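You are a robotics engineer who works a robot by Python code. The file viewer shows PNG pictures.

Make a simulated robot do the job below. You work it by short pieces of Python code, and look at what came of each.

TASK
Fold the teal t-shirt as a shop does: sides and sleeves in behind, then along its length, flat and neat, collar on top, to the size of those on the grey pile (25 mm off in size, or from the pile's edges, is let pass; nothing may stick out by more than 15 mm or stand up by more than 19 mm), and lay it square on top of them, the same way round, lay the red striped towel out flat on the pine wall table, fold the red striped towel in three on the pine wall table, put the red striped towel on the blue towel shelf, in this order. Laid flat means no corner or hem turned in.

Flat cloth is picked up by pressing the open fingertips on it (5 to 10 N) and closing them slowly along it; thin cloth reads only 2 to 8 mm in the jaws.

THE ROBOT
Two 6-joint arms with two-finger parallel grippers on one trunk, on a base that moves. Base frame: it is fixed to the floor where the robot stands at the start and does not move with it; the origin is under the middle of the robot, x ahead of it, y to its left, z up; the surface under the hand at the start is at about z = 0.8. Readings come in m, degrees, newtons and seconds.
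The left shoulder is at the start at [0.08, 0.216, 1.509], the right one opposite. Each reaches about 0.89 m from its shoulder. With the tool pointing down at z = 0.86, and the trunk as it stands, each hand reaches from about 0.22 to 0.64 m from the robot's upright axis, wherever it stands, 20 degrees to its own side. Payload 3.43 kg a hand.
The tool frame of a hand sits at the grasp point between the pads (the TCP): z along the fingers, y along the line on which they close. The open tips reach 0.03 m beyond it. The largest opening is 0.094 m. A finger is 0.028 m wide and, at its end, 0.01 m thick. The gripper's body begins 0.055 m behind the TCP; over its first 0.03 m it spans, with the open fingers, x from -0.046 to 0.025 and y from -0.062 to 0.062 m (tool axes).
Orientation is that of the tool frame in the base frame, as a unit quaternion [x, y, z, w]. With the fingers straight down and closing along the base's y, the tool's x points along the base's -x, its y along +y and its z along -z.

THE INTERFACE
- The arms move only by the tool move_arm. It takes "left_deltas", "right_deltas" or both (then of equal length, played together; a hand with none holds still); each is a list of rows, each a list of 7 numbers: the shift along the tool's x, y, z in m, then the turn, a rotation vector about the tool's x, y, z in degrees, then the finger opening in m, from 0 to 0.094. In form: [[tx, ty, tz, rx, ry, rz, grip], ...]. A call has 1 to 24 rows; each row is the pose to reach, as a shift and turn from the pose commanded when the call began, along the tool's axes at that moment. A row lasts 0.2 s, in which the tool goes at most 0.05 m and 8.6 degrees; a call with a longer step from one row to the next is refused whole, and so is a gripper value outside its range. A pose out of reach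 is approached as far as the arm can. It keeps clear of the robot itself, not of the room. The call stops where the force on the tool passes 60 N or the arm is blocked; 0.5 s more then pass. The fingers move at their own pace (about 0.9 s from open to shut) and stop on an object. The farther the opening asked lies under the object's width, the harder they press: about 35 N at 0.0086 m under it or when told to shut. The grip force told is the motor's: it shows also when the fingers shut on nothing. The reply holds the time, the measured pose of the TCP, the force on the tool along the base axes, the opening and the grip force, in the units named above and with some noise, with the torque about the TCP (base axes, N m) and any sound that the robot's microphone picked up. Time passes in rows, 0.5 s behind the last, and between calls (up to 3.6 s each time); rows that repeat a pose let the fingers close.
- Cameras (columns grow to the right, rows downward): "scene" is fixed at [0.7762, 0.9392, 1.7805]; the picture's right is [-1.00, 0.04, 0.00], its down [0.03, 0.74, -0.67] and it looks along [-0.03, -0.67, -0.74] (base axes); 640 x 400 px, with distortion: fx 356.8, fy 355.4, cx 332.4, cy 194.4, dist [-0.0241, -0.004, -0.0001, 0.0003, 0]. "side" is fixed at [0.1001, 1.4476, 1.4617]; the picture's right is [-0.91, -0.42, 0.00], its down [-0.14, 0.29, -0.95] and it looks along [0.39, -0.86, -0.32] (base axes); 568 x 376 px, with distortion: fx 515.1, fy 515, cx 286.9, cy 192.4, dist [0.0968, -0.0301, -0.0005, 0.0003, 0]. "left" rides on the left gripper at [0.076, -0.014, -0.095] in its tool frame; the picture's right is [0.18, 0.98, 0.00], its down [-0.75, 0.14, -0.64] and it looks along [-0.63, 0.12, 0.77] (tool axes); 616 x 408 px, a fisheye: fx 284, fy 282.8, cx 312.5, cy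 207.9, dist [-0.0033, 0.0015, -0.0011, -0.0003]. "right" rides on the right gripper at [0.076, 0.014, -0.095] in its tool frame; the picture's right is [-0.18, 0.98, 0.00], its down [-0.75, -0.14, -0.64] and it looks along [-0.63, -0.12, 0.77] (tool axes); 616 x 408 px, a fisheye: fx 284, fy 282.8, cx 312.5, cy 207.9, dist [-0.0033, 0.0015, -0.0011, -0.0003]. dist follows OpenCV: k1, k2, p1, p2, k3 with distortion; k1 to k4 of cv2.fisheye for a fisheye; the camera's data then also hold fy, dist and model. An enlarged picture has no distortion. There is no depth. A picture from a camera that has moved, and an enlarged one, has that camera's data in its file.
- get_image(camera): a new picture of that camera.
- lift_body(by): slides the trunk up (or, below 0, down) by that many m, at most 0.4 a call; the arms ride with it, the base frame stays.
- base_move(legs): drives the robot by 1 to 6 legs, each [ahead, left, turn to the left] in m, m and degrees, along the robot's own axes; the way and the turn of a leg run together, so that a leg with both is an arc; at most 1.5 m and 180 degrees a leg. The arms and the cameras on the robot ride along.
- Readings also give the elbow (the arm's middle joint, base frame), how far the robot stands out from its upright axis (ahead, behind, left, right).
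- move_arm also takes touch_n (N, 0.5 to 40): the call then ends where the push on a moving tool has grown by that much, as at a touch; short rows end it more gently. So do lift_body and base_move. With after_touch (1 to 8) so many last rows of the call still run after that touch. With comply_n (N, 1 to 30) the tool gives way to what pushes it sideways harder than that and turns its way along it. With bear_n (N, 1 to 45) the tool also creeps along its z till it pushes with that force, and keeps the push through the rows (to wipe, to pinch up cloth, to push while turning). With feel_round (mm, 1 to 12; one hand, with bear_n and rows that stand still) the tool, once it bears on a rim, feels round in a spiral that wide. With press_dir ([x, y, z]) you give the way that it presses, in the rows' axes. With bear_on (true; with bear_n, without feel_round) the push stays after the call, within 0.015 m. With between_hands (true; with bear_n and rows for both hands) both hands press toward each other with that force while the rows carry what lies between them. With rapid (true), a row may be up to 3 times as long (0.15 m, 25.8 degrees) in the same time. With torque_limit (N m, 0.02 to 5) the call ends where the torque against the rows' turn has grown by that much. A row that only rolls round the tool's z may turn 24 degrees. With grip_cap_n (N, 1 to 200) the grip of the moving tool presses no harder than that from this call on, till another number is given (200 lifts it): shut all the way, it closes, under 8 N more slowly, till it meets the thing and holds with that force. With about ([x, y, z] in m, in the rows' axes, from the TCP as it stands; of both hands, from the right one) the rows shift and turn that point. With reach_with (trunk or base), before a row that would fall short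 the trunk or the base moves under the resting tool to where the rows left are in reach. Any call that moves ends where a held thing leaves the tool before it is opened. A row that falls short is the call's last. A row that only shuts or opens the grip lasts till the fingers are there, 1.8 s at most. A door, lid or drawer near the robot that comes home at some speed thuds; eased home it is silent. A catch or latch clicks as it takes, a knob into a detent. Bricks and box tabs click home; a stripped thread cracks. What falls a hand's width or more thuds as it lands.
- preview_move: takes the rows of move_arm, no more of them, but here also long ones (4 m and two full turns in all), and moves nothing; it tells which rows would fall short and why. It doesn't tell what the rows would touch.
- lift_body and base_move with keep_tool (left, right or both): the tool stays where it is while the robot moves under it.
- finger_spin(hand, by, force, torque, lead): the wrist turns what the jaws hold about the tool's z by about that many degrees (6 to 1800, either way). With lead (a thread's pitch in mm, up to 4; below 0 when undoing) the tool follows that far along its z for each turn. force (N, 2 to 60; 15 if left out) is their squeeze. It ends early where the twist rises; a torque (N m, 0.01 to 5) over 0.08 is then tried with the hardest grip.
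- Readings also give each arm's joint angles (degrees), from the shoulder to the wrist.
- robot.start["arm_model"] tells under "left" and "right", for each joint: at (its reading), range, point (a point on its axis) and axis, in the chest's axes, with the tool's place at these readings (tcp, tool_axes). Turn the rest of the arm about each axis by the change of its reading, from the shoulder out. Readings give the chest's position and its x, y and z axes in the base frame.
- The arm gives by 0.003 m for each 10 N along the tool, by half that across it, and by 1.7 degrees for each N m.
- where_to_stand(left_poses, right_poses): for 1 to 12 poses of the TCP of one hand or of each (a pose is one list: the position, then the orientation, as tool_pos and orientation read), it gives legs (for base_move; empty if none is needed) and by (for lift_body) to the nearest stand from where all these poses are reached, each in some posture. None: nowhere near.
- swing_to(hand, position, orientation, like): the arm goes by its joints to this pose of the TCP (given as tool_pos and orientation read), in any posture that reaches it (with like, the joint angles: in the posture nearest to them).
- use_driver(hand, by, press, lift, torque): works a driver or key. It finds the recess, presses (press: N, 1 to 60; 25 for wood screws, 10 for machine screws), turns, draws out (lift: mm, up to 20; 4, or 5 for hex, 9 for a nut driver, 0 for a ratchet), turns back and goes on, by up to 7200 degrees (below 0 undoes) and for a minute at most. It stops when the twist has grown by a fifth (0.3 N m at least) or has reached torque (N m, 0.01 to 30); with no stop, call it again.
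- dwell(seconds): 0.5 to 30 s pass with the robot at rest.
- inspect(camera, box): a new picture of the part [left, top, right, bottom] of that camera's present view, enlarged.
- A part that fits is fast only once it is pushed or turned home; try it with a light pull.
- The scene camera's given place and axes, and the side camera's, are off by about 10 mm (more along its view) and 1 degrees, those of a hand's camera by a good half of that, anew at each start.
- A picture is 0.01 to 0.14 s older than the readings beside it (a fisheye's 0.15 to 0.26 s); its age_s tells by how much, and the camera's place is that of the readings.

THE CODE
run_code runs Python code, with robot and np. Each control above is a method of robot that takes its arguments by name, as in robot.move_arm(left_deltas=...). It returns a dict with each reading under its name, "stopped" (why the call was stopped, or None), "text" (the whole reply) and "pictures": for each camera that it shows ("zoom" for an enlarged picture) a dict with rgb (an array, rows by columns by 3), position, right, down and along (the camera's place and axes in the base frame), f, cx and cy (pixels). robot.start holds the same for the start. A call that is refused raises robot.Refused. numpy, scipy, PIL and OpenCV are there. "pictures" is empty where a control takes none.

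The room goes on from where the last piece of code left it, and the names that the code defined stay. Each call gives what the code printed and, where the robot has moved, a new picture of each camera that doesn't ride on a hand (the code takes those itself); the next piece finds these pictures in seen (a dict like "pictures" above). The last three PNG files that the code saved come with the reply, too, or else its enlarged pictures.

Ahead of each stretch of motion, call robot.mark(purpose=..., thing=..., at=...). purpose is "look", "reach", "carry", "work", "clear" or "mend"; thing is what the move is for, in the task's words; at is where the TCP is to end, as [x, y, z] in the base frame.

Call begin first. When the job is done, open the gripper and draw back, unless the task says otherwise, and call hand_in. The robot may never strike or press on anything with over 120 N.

Request:
begin()

```text
The code runs in /workdir/runs/start0.
clock: 0.0
left_tool_pos: [0.5675, 0.2915, 1.0912]
left_orientation: [0.0, 1.0, 0.0, 0.0]
left_force: [0.0, 0.0, 0.0]
left_torque: [0.0, 0.0, 0.0]
left_opening: 0.0941
left_finger_force: 0.0
left_joint angles: [8.9, 25.5, 0.0, 89.3, 0.0, -114.7, -8.8]
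left_elbow: [0.267, 0.245, 1.197]
right_tool_pos: [0.5049, -0.1338, 1.0416]
right_orientation: [0.0, 1.0, 0.0, 0.0]
right_force: [0.0, 0.0, 0.0]
right_torque: [0.0, 0.0, 0.0]
right_opening: 0.0941
right_finger_force: 0.0
right_joint angles: [-10.9, 13.9, 0.0, 97.4, 0.0, -111.3, 10.9]
right_elbow: [0.201, -0.192, 1.166]
trunk travel left (down, up): [-0.84, 0.0]
robot x, y, heading: [-0.0007, -0.0027, -0.2]
stands out: [0.61, 0.33, 0.35, 0.3]
chest position: [0.0004, 0.0001, 1.5084]
chest axes: [[1.0, 0.0, -0.0002], [0.0, 1.0, 0.0], [0.0002, 0.0, 1.0]]
at 0 s; pictures: scene, side
```

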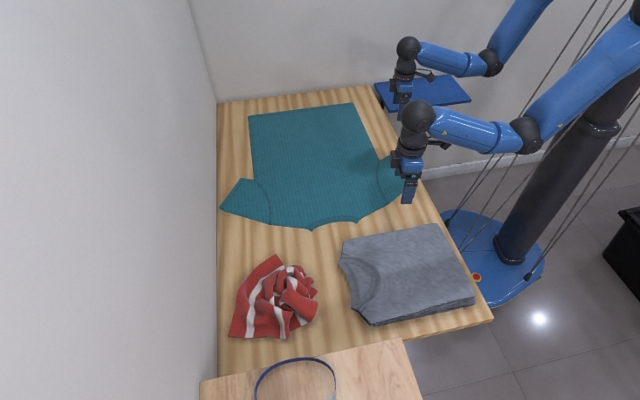

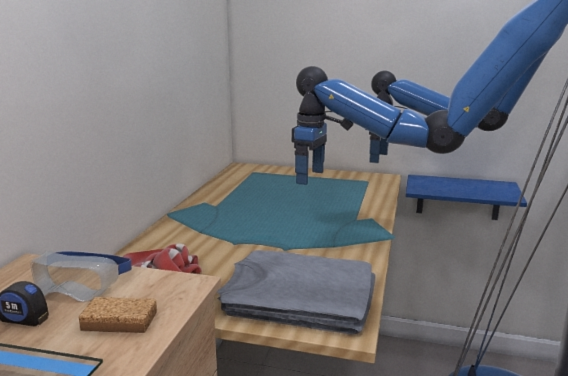

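```python
import json, cv2
from PIL import Image
print(robot.start.keys())
for k,v in robot.start['pictures'].items():
    print(k,{a:(b if a!='rgb' else b.shape) for a,b in v.items()})
print(robot.start['arm_model'])
def save(p,name,scale=1):
    im=Image.fromarray(p['rgb'] if isinstance(p,dict) else p)
    if scale!=1: im=im.resize((int(im.width*scale),int(im.height*scale)),Image.LANCZOS)
    im.save(name)
r=robot.inspect(camera='scene',box=[200,70,520,360])
print(r['text']); z1=r['pictures']['zoom']; print({a:(b if a!='rgb' else b.shape) for a,b in z1.items()})
save(z1,'z1.png')
L0=robot.get_image(camera='left')['pictures']['left']; R0=robot.get_image(camera='right')['pictures']['right']
save(L0,'L0.png',2); save(R0,'R0.png',2)
print({a:(b if a!='rgb' else b.shape) for a,b in L0.items()})
```

```text
dict_keys(['stopped', 'text', 'clock', 'left_tool_pos', 'left_orientation', 'left_force', 'left_torque', 'left_opening', 'left_finger_force', 'left_joint angles', 'left_elbow', 'right_tool_pos', 'right_orientation', 'right_force', 'right_torque', 'right_opening', 'right_finger_force', 'right_joint angles', 'right_elbow', 'trunk travel left (down, up)', 'robot x, y, heading', 'stands out', 'chest position', 'chest axes', 'pictures', 'arm_model'])
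scene {'position': array([0.7762, 0.9392, 1.7805]), 'right': array([-0.9993,  0.0385,  0.    ]), 'down': array([ 0.0286,  0.7429, -0.6688]), 'along': array([-0.0257, -0.6683, -0.7434]), 'f': 356.8, 'cx': 332.4, 'cy': 194.4, 'fy': 355.4, 'dist': array([-0.0241, -0.004 , -0.0001,  0.0003,  0.    ]), 'model': 'radial', 'age_s': 0.075, 'rgb': (400, 640, 3)}
right {'position': array([ 0.4284, -0.1194,  1.1364]), 'right': array([ 1.838e-01,  9.829e-01, -8.000e-04]), 'down': array([ 0.7534, -0.1403,  0.6424]), 'along': array([ 0.6313, -0.1187, -0.7664]), 'f': 284.0, 'cx': 312.5, 'cy': 207.9, 'fy': 282.8, 'dist': array([-0.0033,  0.0015, -0.0011, -0.0003]), 'model': 'fisheye', 'age_s': 0.178, 'rgb': (408, 616, 3)}
left {'position': array([0.4917, 0.2769, 1.1867]), 'right': array([-0.1842,  0.9829, -0.0021]), 'down': array([0.7534, 0.1426, 0.6419]), 'along': array([ 0.6312,  0.1166, -0.7668]), 'f': 284.0, 'cx': 312.5, 'cy': 207.9, 'fy': 282.8, 'dist': array([-0.0033,  0.0015, -0.0011, -0.0003]), 'model': 'fisheye', 'age_s': 0.192, 'rgb': (408, 616, 3)}
side {'position': array([0.1001, 1.4476, 1.4617]), 'right': array([-0.9092, -0.4164,  0.    ]), 'down': array([-0.135 ,  0.2949, -0.946 ]), 'along': array([ 0.3939, -0.86  , -0.3243]), 'f': 515.1, 'cx': 286.9, 'cy': 192.4, 'fy': 515.0, 'dist': array([ 0.0968, -0.0301, -0.0005,  0.0003,  0.    ]), 'model': 'radial', 'age_s': 0.11, 'rgb': (376, 568, 3)}
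{'left': {'at': [8.87, 25.46, 0.0, 89.27, 0.04, -114.74, -8.84], 'range': [[-107.0, 107.0], [-66.0, 124.0], [0.0, 0.0], [2.0, 147.0], [-164.0, 164.0], [-115.0, 115.0], [-172.0, 172.0]], 'point': [[0.0796, 0.2156, 0.1021], [0.0796, 0.2156, 0.0002], [0.1258, 0.2228, -0.0979], [0.2667, 0.2448, -0.311], [0.3732, 0.2614, -0.3021], [0.5669, 0.2916, -0.2117], [0.567, 0.2915, -0.2817]], 'axis': [[-0.0002, 0.0, 1.0], [0.1541, -0.9881, 0.0], [0.0, 0.0, 0.0], [0.1541, -0.9881, 0.0], [-0.8973, -0.14, -0.4186], [0.1538, -0.9881, 0.0007], [-0.0002, 0.0007, 1.0]], 'slides': [False, False, False, False, False, False, False], 'tcp': [0.567, 0.2914, -0.4167], 'tool_axes': [[-1.0, 0.0, -0.0002], [0.0, 1.0, -0.0007], [0.0002, -0.0007, -1.0]]}, 'right': {'at': [-10.89, 13.93, 0.0, 97.43, 0.02, -111.34, 10.89], 'range': [[-107.0, 107.0], [-66.0, 124.0], [0.0, 0.0], [2.0, 147.0], [-164.0, 164.0], [-115.0, 115.0], [-172.0, 172.0]], 'point': [[0.0796, -0.2157, 0.1021], [0.0796, -0.2157, 0.0002], [0.1054, -0.2107, -0.1053], [0.2007, -0.1924, -0.3426], [0.3068, -0.172, -0.3401], [0.5043, -0.134, -0.2614], [0.5043, -0.134, -0.3314]], 'axis': [[0.0002, 0.0, -1.0], [0.1889, -0.982, 0.0], [0.0, 0.0, 0.0], [0.1889, -0.982, 0.0], [0.9145, 0.1759, 0.3644], [0.189, -0.982, -0.0002], [0.0005, 0.0003, -1.0]], 'slides': [False, False, False, False, False, False, False], 'tcp': [0.5044, -0.1339, -0.4664], 'tool_axes': [[-1.0, -0.0001, -0.0005], [-0.0001, 1.0, 0.0003], [0.0005, 0.0003, -1.0]]}}
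1.35 times; it has an f, cx and cy of its own
{'position': array([0.7762, 0.9392, 1.7805]), 'right': array([-0.9993,  0.0385,  0.    ]), 'down': array([ 0.0286,  0.7429, -0.6688]), 'along': array([-0.0257, -0.6683, -0.7434]), 'f': 480.5, 'cx': 282.0, 'cy': 169.8, 'age_s': 0.075, 'rgb': (397, 640, 3)}
{'position': array([0.4917, 0.2769, 1.1867]), 'right': array([-0.1842,  0.9829, -0.0021]), 'down': array([0.7534, 0.1426, 0.6419]), 'along': array([ 0.6312,  0.1166, -0.7668]), 'f': 284.0, 'cx': 312.5, 'cy': 207.9, 'fy': 282.8, 'dist': array([-0.0033,  0.0015, -0.0011, -0.0003]), 'model': 'fisheye', 'age_s': 0.192, 'rgb': (408, 616, 3)}
at 0 s; pictures: z1.png, L0.png, R0.png
```

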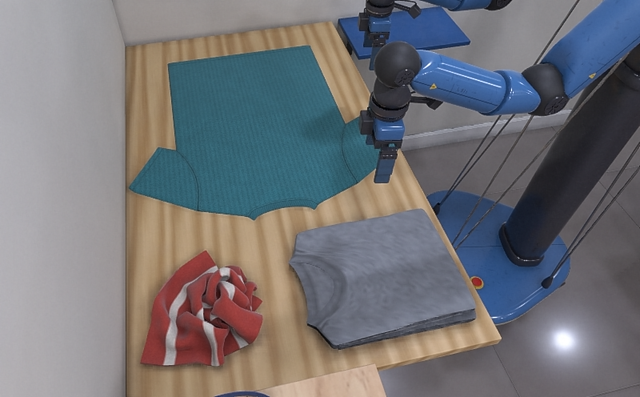

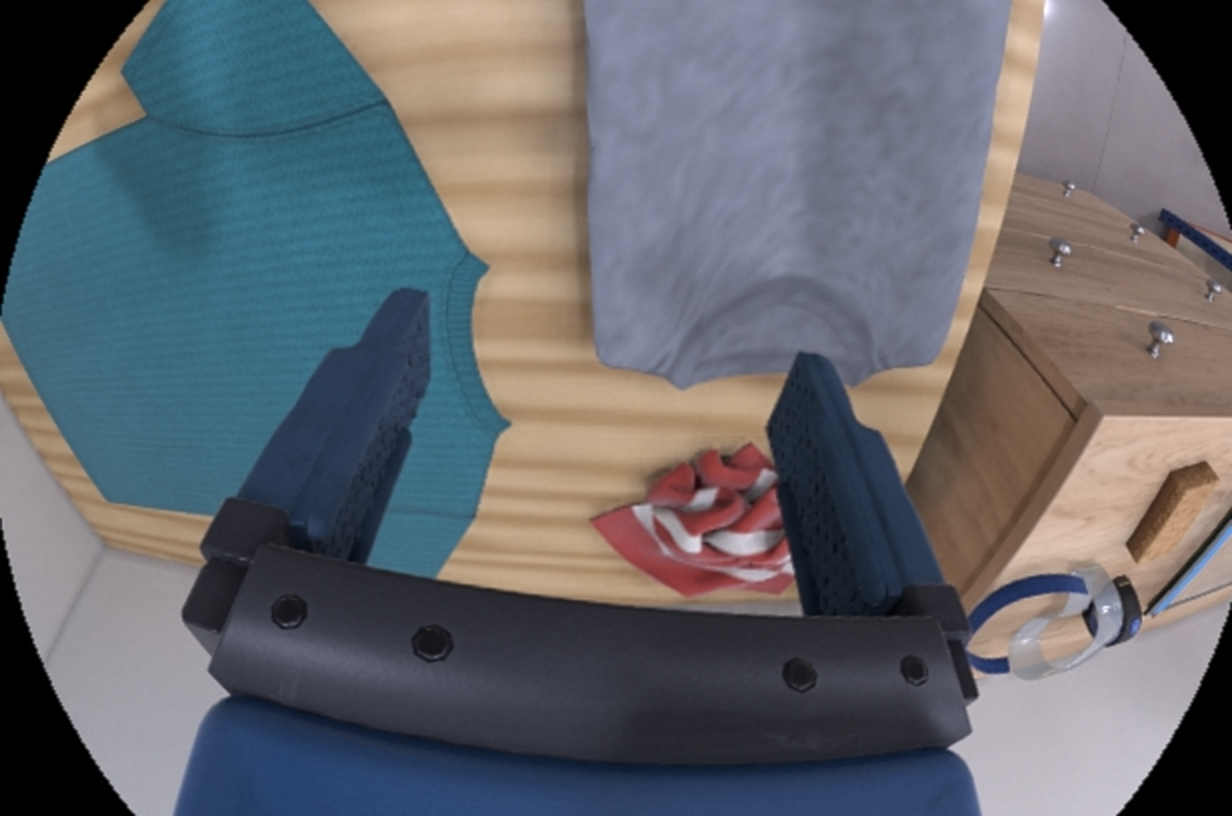

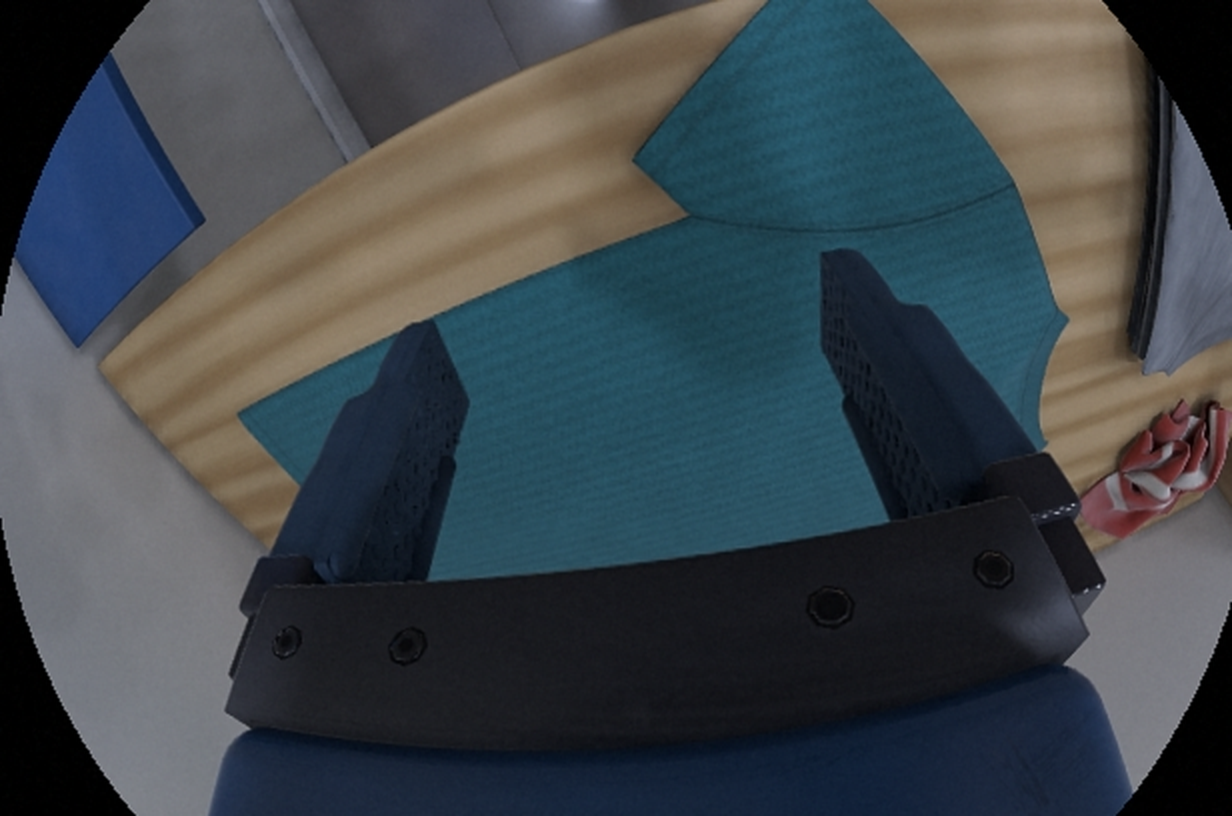

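```python
def proj(c,P):
    P=np.asarray(P,float); d=P-np.asarray(c['position'])
    X=d@np.asarray(c['right']);Y=d@np.asarray(c['down']);Z=d@np.asarray(c['along'])
    f=c['f'];fy=c.get('fy',f);m=c.get('model')
    if m=='fisheye':
        r=np.hypot(X,Y)+1e-12; th=np.arctan2(r,Z);k=c['dist']
        td=th*(1+k[0]*th**2+k[1]*th**4+k[2]*th**6+k[3]*th**8)
        x=td*X/r;y=td*Y/r
    else:
        Z=np.where(Z>1e-3,Z,1e-3)
        x=X/Z;y=Y/Z
        if m=='radial':
            k1,k2,p1,p2,k3=c['dist'];r2=x*x+y*y;r2c=np.minimum(r2,2.0);s=1+k1*r2c+k2*r2c**2+k3*r2c**3
            x,y=x*s+2*p1*x*y+p2*(r2+2*x*x), y*s+p1*(r2+2*y*y)+2*p2*x*y
    return np.stack([f*x+c['cx'],fy*y+c['cy']],-1)
def ray(c,uv):
    u,v=uv; f=c['f'];fy=c.get('fy',f);m=c.get('model')
    x=(u-c['cx'])/f;y=(v-c['cy'])/fy
    if m=='fisheye':
        td=np.hypot(x,y)+1e-12;th=td;k=c['dist']
        for _ in range(20): th=td/(1+k[0]*th**2+k[1]*th**4+k[2]*th**6+k[3]*th**8)
        d=np.array([np.sin(th)*x/td,np.sin(th)*y/td,np.cos(th)])
    else:
        if m=='radial':
            q=cv2.undistortPoints(np.array([[[x,y]]],float),np.eye(3),np.asarray(c['dist'],float))[0,0];x,y=q
        d=np.array([x,y,1.])
    w=d[0]*np.asarray(c['right'])+d[1]*np.asarray(c['down'])+d[2]*np.asarray(c['along'])
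    return w/np.linalg.norm(w)
def bp(c,uv,z):
    w=ray(c,uv);p=np.asarray(c['position']);return p+w*(z-p[2])/w[2]
def tri(*obs):
    A=np.zeros((3,3));b=np.zeros(3)
    for c,uv in obs:
        w=ray(c,uv);M=np.eye(3)-np.outer(w,w);A+=M;b+=M@np.asarray(c['position'])
    P=np.linalg.solve(A,b)
    return P,[round(float(np.linalg.norm(np.cross(P-np.asarray(c['position']),ray(c,uv)))),4) for c,uv in obs]
def ortho(c,z,xr=(0.25,1.25),yr=(-0.85,0.7),res=0.00125,grid=0.1,name=None):
    # picture: up = +x, left = +y
    xs=np.arange(xr[1],xr[0],-res);ys=np.arange(yr[1],yr[0],-res)
    X,Y=np.meshgrid(xs,ys,indexing='ij')
    uv=proj(c,np.stack([X,Y,np.full_like(X,z)],-1)).astype(np.float32)
    im=cv2.remap(c['rgb'],uv[...,0],uv[...,1],cv2.INTER_CUBIC)
    if grid:
        ov=im.copy()
        for x in np.arange(np.ceil(xr[0]/grid)*grid,xr[1],grid):
            i=int(round((xr[1]-x)/res));cv2.line(ov,(0,i),(im.shape[1],i),(255,255,0),1)
        for y in np.arange(np.ceil(yr[0]/grid)*grid,yr[1],grid):
            j=int(round((yr[1]-y)/res));cv2.line(ov,(j,0),(j,im.shape[0]),(255,255,0),1)
        im=cv2.addWeighted(ov,0.35,im,0.65,0)
        for x in np.arange(np.ceil(xr[0]/grid)*grid,xr[1],grid):
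            i=int(round((xr[1]-x)/res));cv2.putText(im,'%.2f'%x,(2,i-2),0,0.4,(255,255,255),1)
        for y in np.arange(np.ceil(yr[0]/grid)*grid,yr[1],grid):
            j=int(round((yr[1]-y)/res));cv2.putText(im,'%.2f'%y,(j+2,12),0,0.4,(255,255,255),1)
    if name: Image.fromarray(im).save(name)
    return im
S0=robot.start['pictures']['scene'];D0=robot.start['pictures']['side']
ortho(z1,0.8,name='o1.png');ortho(L0,0.8,name='o2.png');ortho(R0,0.8,name='o3.png')
```

```text
at 0 s; pictures: o1.png, o2.png, o3.png
```

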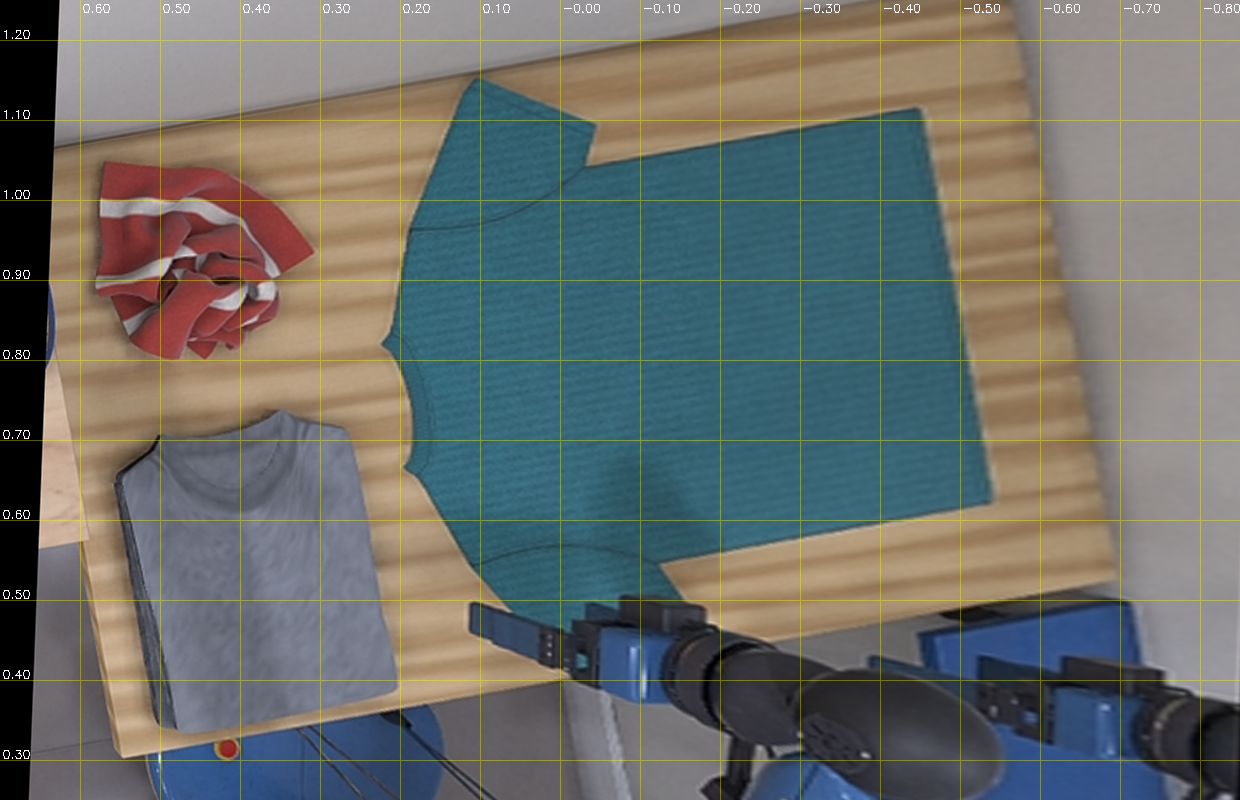

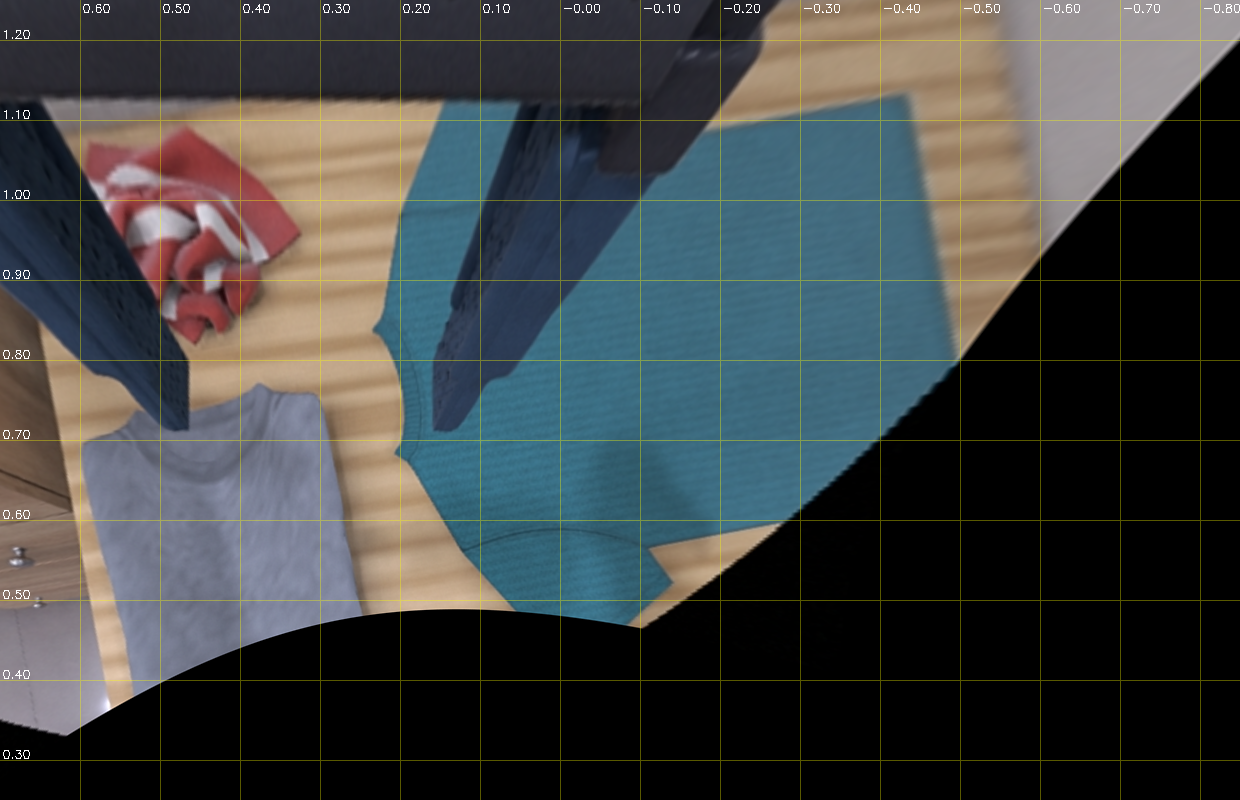

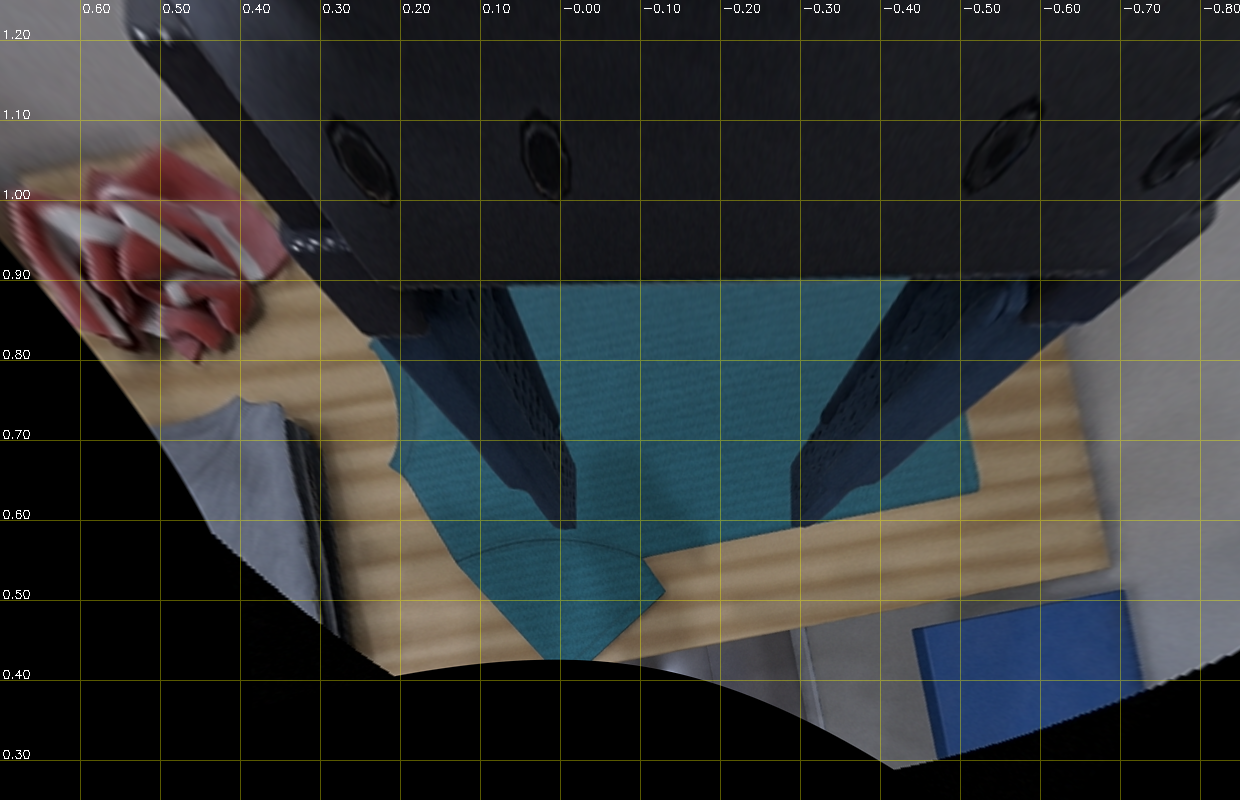

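```python
def zoom(cam,box,name=None,scale=1):
    r=robot.inspect(camera=cam,box=[int(b) for b in box]);p=r['pictures']['zoom']
    if name: save(p,name,scale)
    return p
za=zoom('scene',[270,180,400,260],'a.png',1.5)
zb=zoom('scene',[325,210,505,335],'b.png',1.5)
zc=zoom('scene',[210,245,350,345],'c.png',1.5)
for z in (za,zb,zc): print({a:(b if a!='rgb' else b.shape) for a,b in z.items()})
```

```text
{'position': array([0.7762, 0.9392, 1.7805]), 'right': array([-0.9993,  0.0385,  0.    ]), 'down': array([ 0.0286,  0.7429, -0.6688]), 'along': array([-0.0257, -0.6683, -0.7434]), 'f': 1753.8, 'cx': 306.9, 'cy': 71.7, 'age_s': 0.075, 'rgb': (397, 640, 3)}
{'position': array([0.7762, 0.9392, 1.7805]), 'right': array([-0.9993,  0.0385,  0.    ]), 'down': array([ 0.0286,  0.7429, -0.6688]), 'along': array([-0.0257, -0.6683, -0.7434]), 'f': 1115.9, 'cx': 59.0, 'cy': -49.1, 'age_s': 0.075, 'rgb': (397, 640, 3)}
{'position': array([0.7762, 0.9392, 1.7805]), 'right': array([-0.9993,  0.0385,  0.    ]), 'down': array([ 0.0286,  0.7429, -0.6688]), 'along': array([-0.0257, -0.6683, -0.7434]), 'f': 1394.2, 'cx': 526.4, 'cy': -198.7, 'age_s': 0.075, 'rgb': (397, 640, 3)}
at 0 s; pictures: a.png, b.png, c.png
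```

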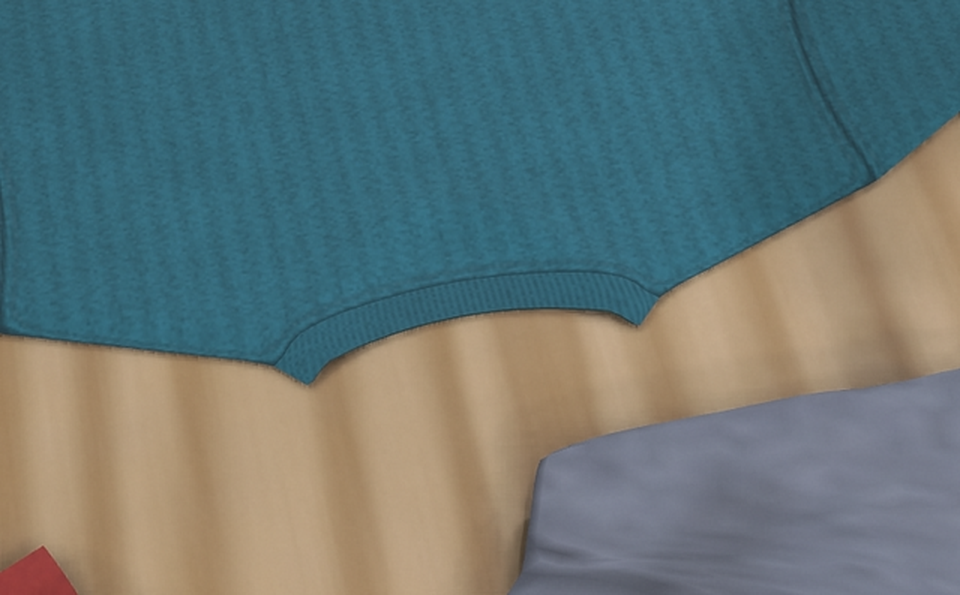

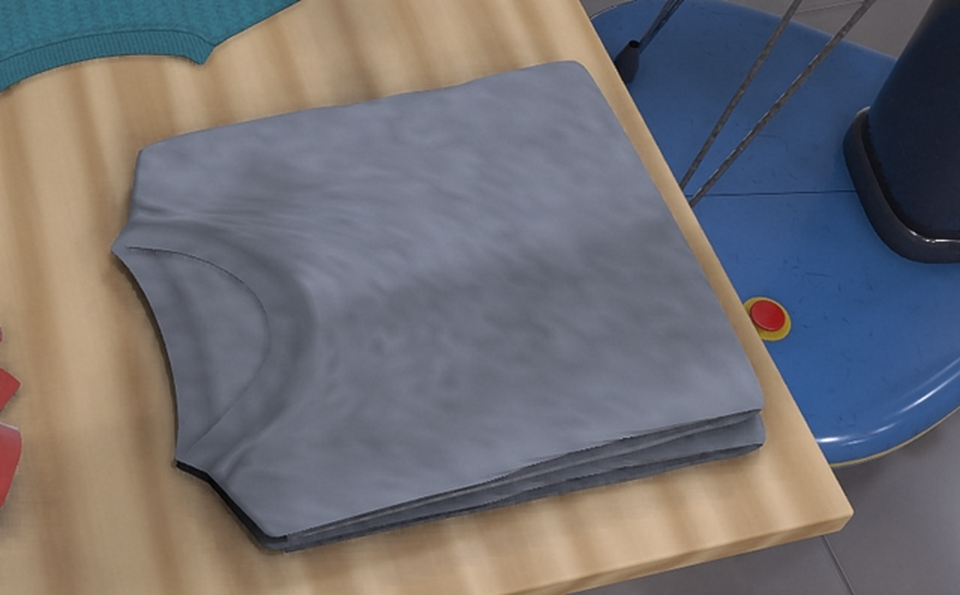

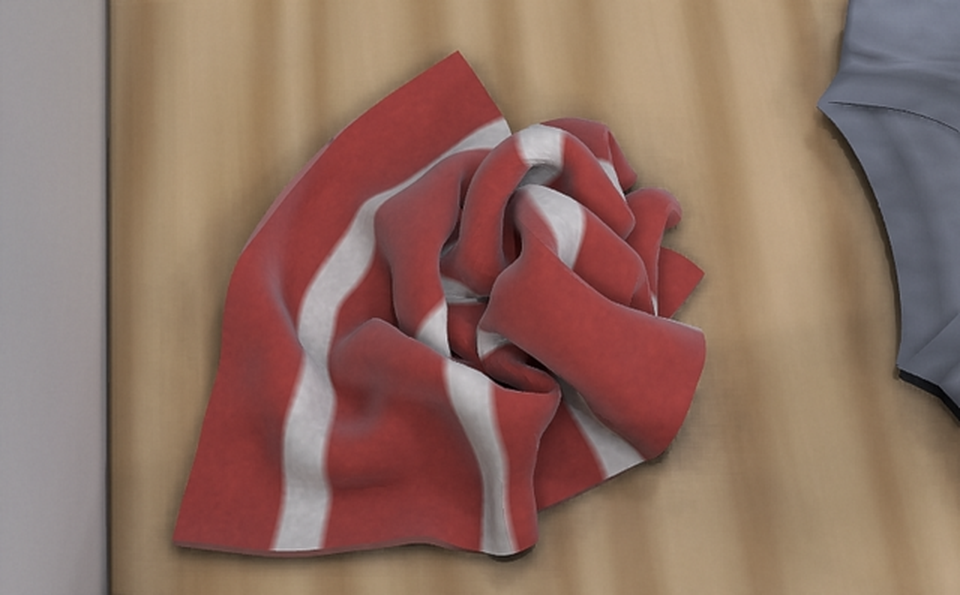

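```python
zd=zoom('side',[200,230,400,370],'a.png',1.5)
ze=zoom('side',[380,150,560,260],'b.png',1.5)
zf=zoom('scene',[400,60,640,330],'c.png',1.5)
```

```text
at 0 s; pictures: a.png, b.png, c.png
```

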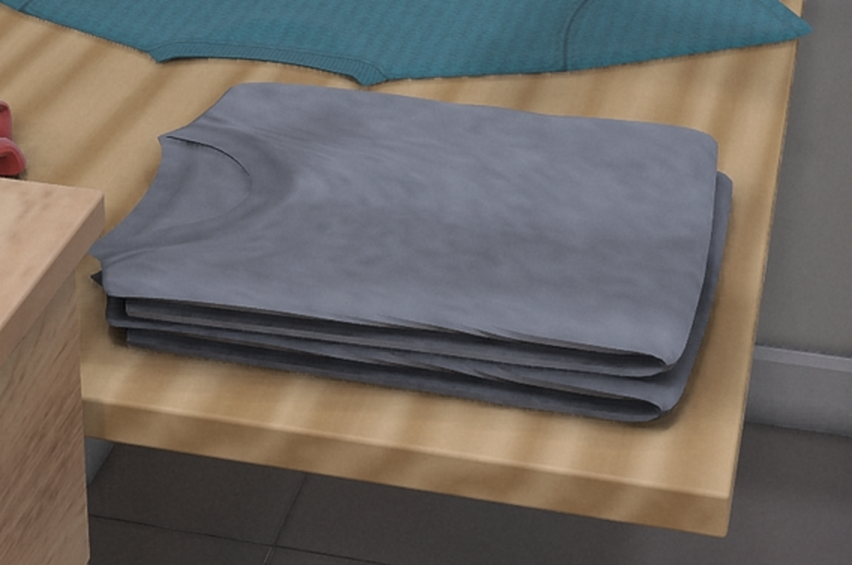

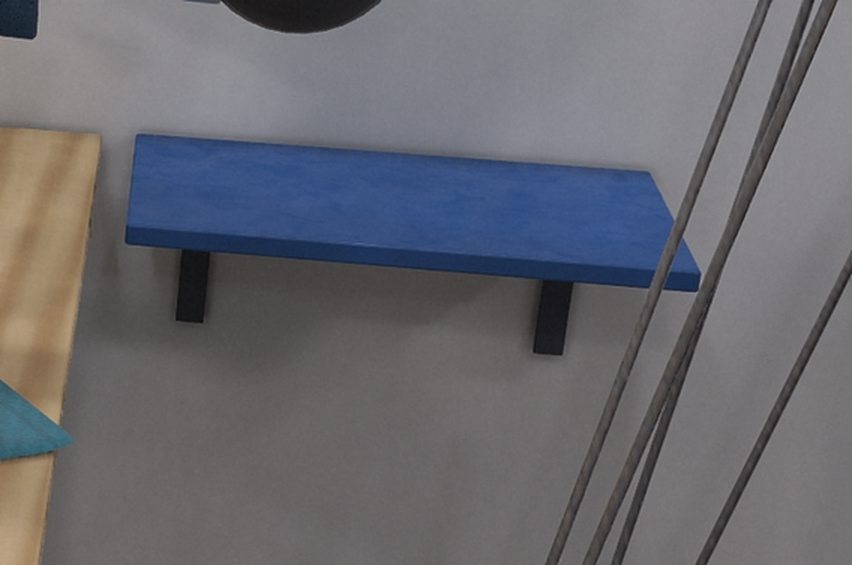

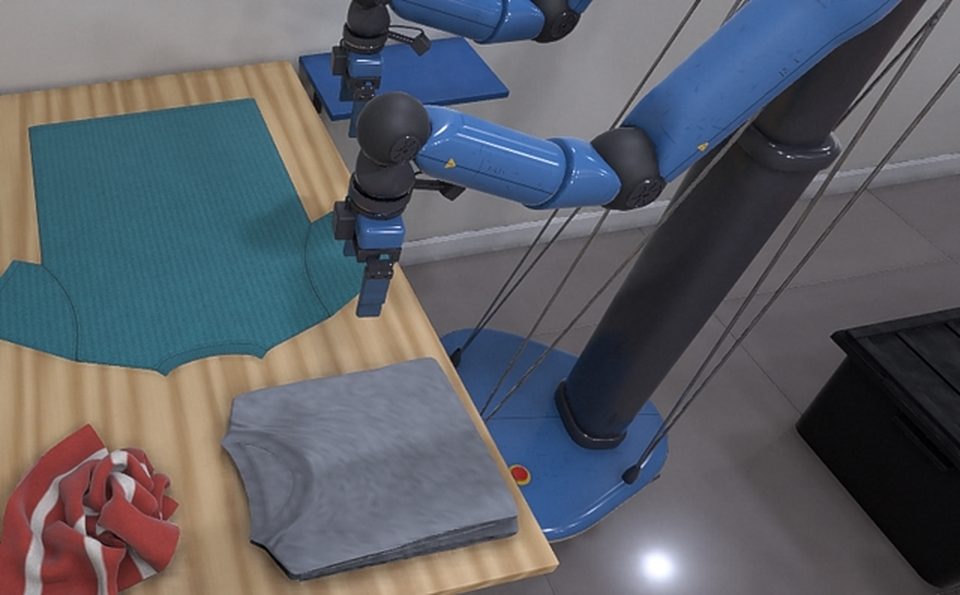

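```python
feat={'hemF':(1.12,-0.445,0.8),'hemN':(0.63,-0.53,0.8),'colF':(0.825,0.228,0.8),'colN':(0.672,0.203,0.8),
'slF1':(1.155,0.105,0.8),'slF2':(1.095,-0.045,0.8),'pitF':(1.043,-0.03,0.8),'slN2':(0.512,-0.135,0.8),'pitN':(0.555,-0.115,0.8),'slN1':(0.40,-0.02,0.8),
'tabNR':(0.53,-0.69,0.8),'tabNL':(0.31,0.55,0.8),'shN':(0.548,0.12,0.8)}
cams0={'scene':S0,'side':D0,'left':L0,'right':R0}
def sheet(cam,c,feat,name,half=None):
    tiles=[];info={}
    H,W=c['rgb'].shape[:2]
    for k,P in feat.items():
        uv=proj(c,P)
        if not(5<uv[0]<W-5 and 5<uv[1]<H-5): continue
        hw=W/12;hh=H/12
        x0=np.clip(uv[0]-hw,0,W-2*hw);y0=np.clip(uv[1]-hh,0,H-2*hh)
        try: z=zoom(cam,[x0,y0,x0+2*hw,y0+2*hh])
        except Exception as e: print(k,e);continue
        q=proj(z,P);h,w=z['rgb'].shape[:2]
        a=int(np.clip(q[0]-150,0,w-300));b=int(np.clip(q[1]-150,0,h-300))
        t=z['rgb'][b:b+300,a:a+300].copy()
        cv2.putText(t,k,(3,14),0,0.5,(255,255,0),1)
        i=len(tiles);info[k]=(z,a-(i%4)*300,b-(i//4)*300);tiles.append(t)
    while len(tiles)%4: tiles.append(np.zeros((300,300,3),np.uint8))
    im=np.vstack([np.hstack(tiles[i:i+4]) for i in range(0,len(tiles),4)])
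    Image.fromarray(im).save(name);return info,im
inf={};shim={}
for cam,n in (('scene','a.png'),('side','b.png')):
    inf[cam],shim[cam]=sheet(cam,cams0[cam],feat,n)
```

```text
at 0 s; pictures: a.png, b.png
```

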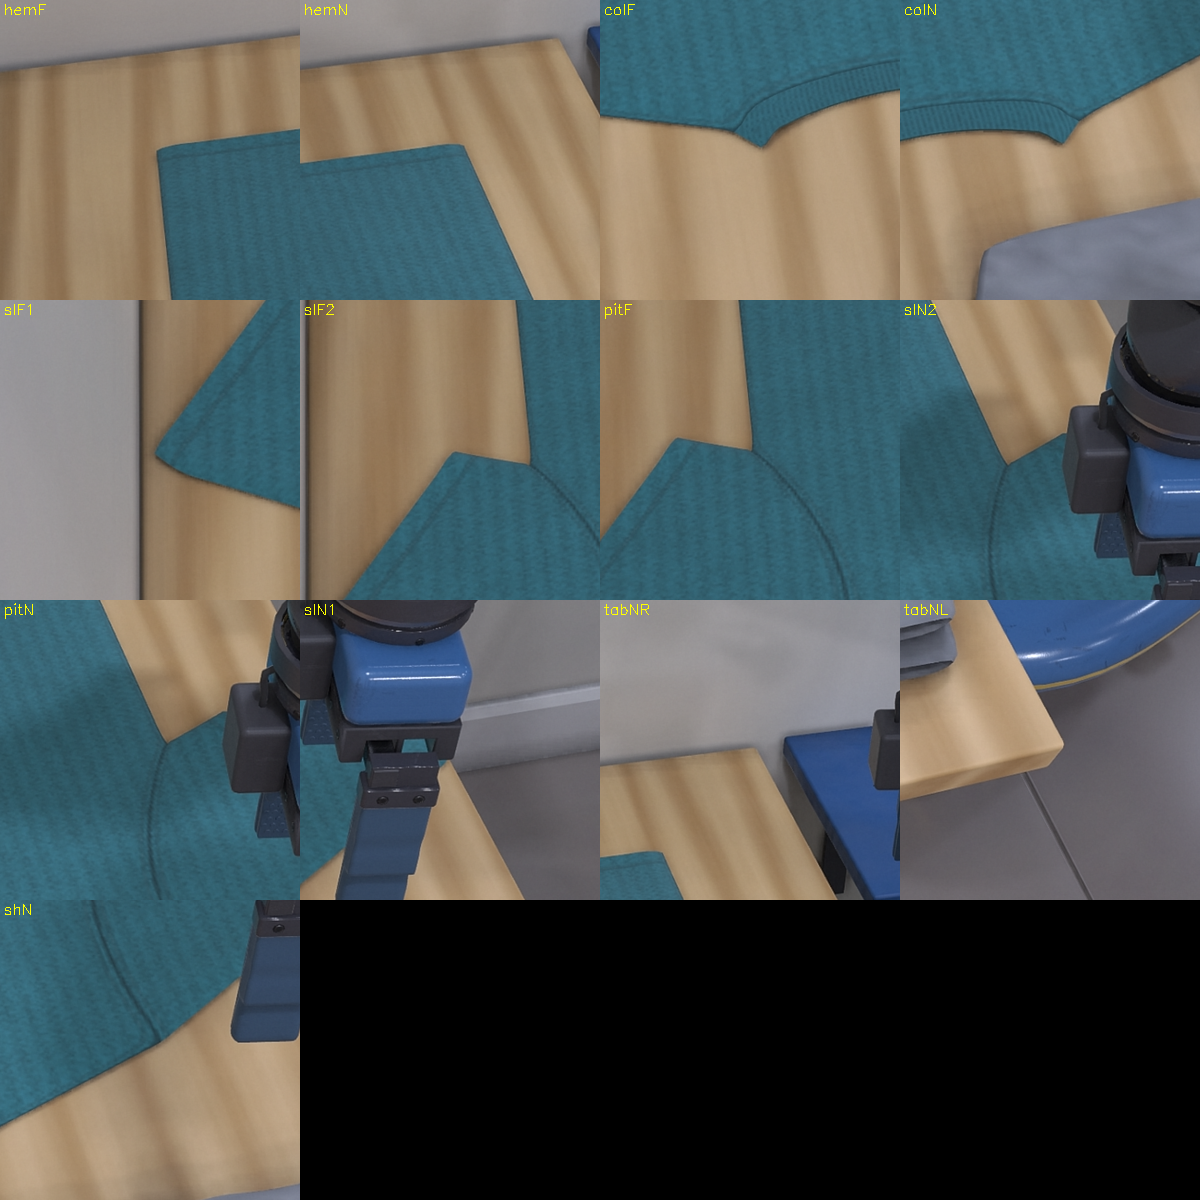

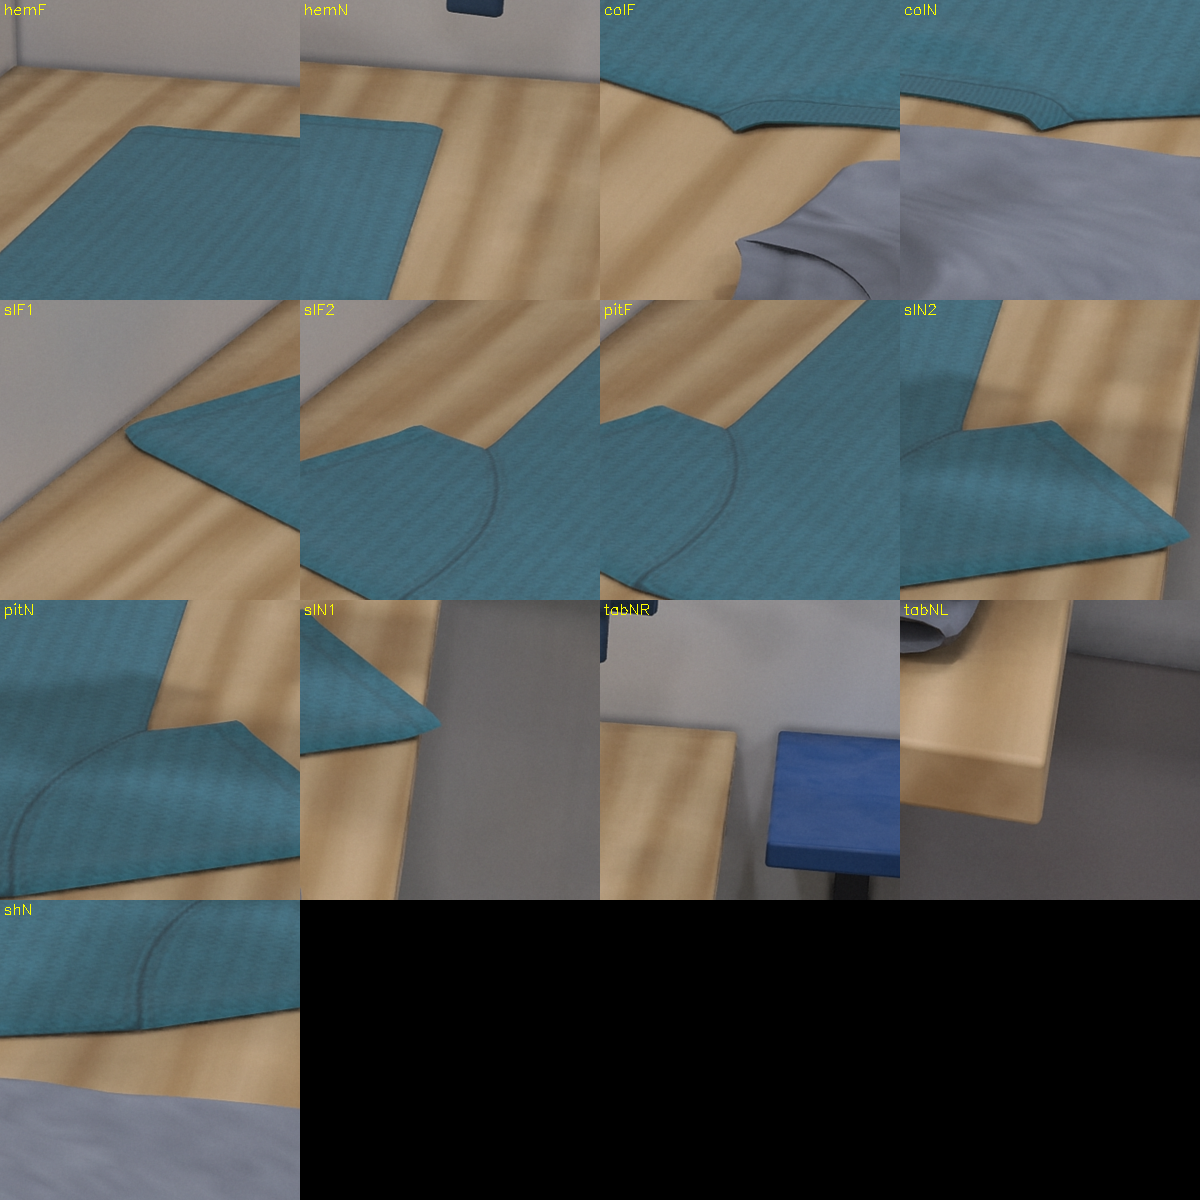

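```python
for cam,n in (('left','a.png'),('right','b.png')):
    inf[cam],shim[cam]=sheet(cam,cams0[cam],feat,n)
    k=list(inf[cam])[0];print({a:(b if a!='rgb' else b.shape) for a,b in inf[cam][k][0].items()})
```

```text
{'position': array([0.4917, 0.2769, 1.1867]), 'right': array([-0.1842,  0.9829, -0.0021]), 'down': array([0.7534, 0.1426, 0.6419]), 'along': array([ 0.6312,  0.1166, -0.7668]), 'f': 289.6, 'cx': 621.0, 'cy': -5.4, 'age_s': 0.192, 'rgb': (616, 616, 3)}
{'position': array([ 0.4284, -0.1194,  1.1364]), 'right': array([ 1.838e-01,  9.829e-01, -8.000e-04]), 'down': array([ 0.7534, -0.1403,  0.6424]), 'along': array([ 0.6313, -0.1187, -0.7664]), 'f': 1375.9, 'cx': 703.5, 'cy': -377.2, 'age_s': 0.178, 'rgb': (616, 616, 3)}
at 0 s; pictures: a.png, b.png
```

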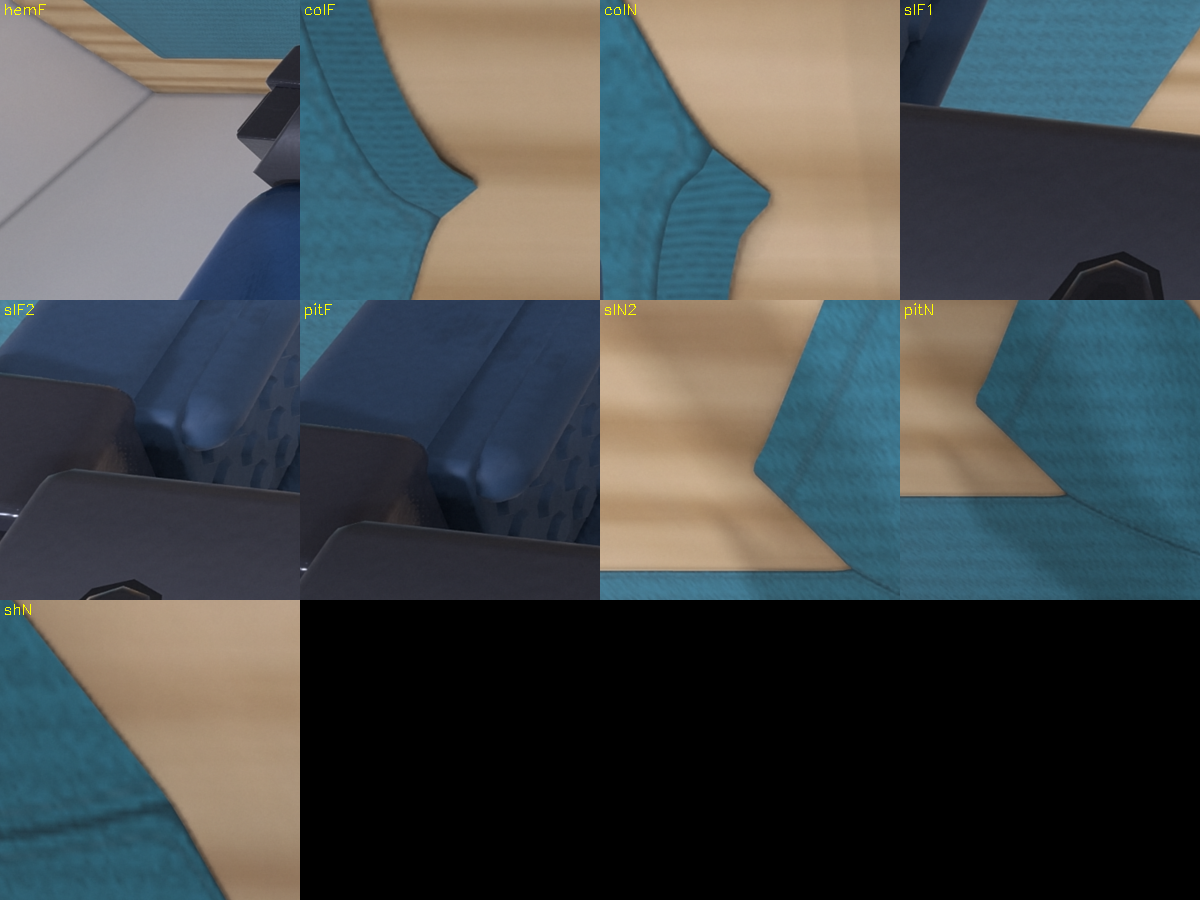

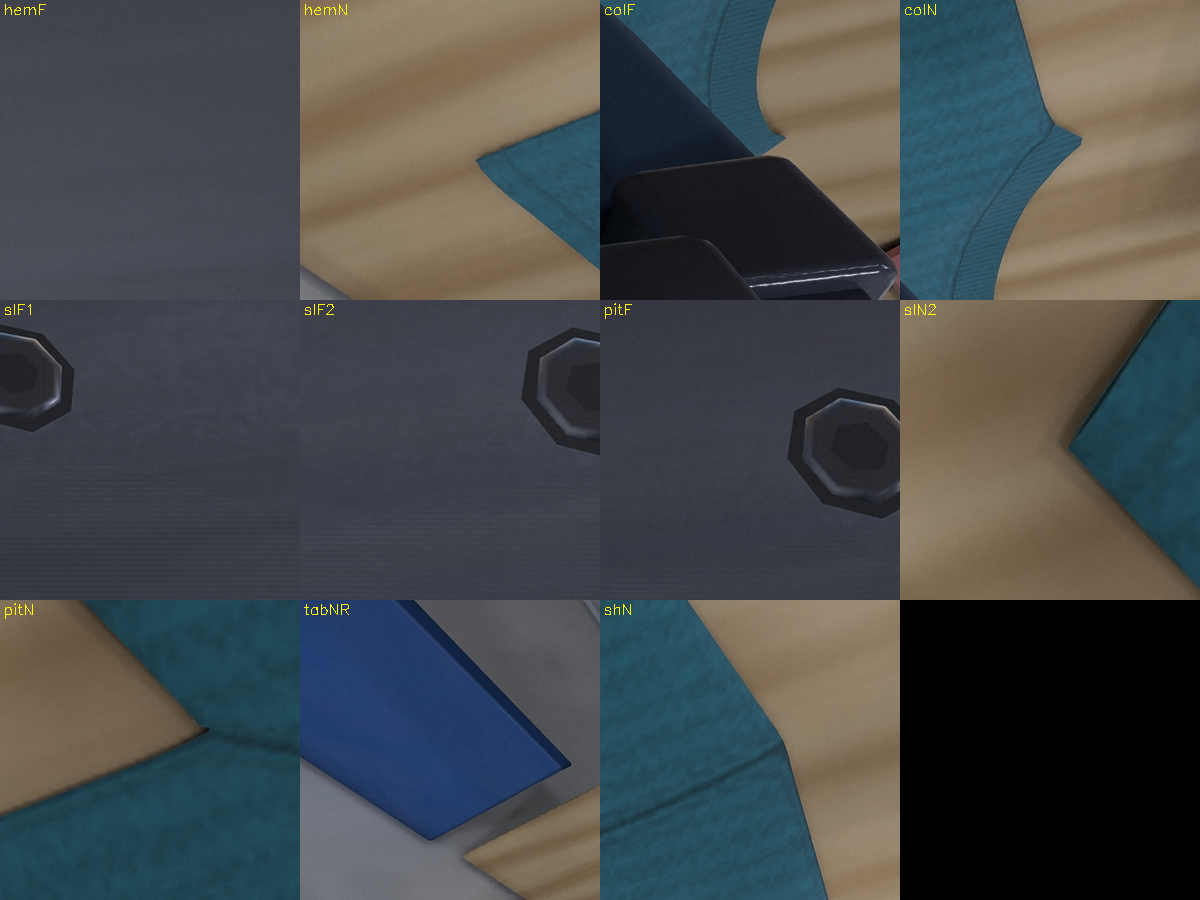

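```python
from scipy.spatial.transform import Rotation as Rot
st=robot.start
def tipcorners(pos,q,op=0.094):
    R=Rot.from_quat(q).as_matrix();o={}
    for sy in (1,-1):
        for sx in (1,-1):
            for n,yy in (('i',op/2),('o',op/2+0.01)):
                o[(sy,sx,n)]=np.asarray(pos)+R@np.array([sx*0.014,sy*yy,0.03])
    return o
tz={}
ims=[]
for cam in ('scene','side'):
    row=[]
    for h in ('left','right'):
        c=cams0[cam];P=np.array(st[h+'_tool_pos']);uv=proj(c,P);H,W=c['rgb'].shape[:2]
        z=zoom(cam,[uv[0]-W/12,uv[1]-H/12,uv[0]+W/12,uv[1]+H/12]);tz[cam,h]=z
        im=z['rgb'].copy()
        for k,p in tipcorners(P,st[h+'_orientation']).items():
            q=proj(z,p);cv2.circle(im,(int(q[0]),int(q[1])),2,(255,255,0) if k[2]=='o' else (255,0,0),-1)
        t=np.zeros((400,640,3),np.uint8);t[:im.shape[0],:im.shape[1]]=im;row.append(t)
    ims.append(np.hstack(row))
Image.fromarray(np.vstack(ims)).save('a.png')
```

```text
at 0 s; pictures: a.png
```

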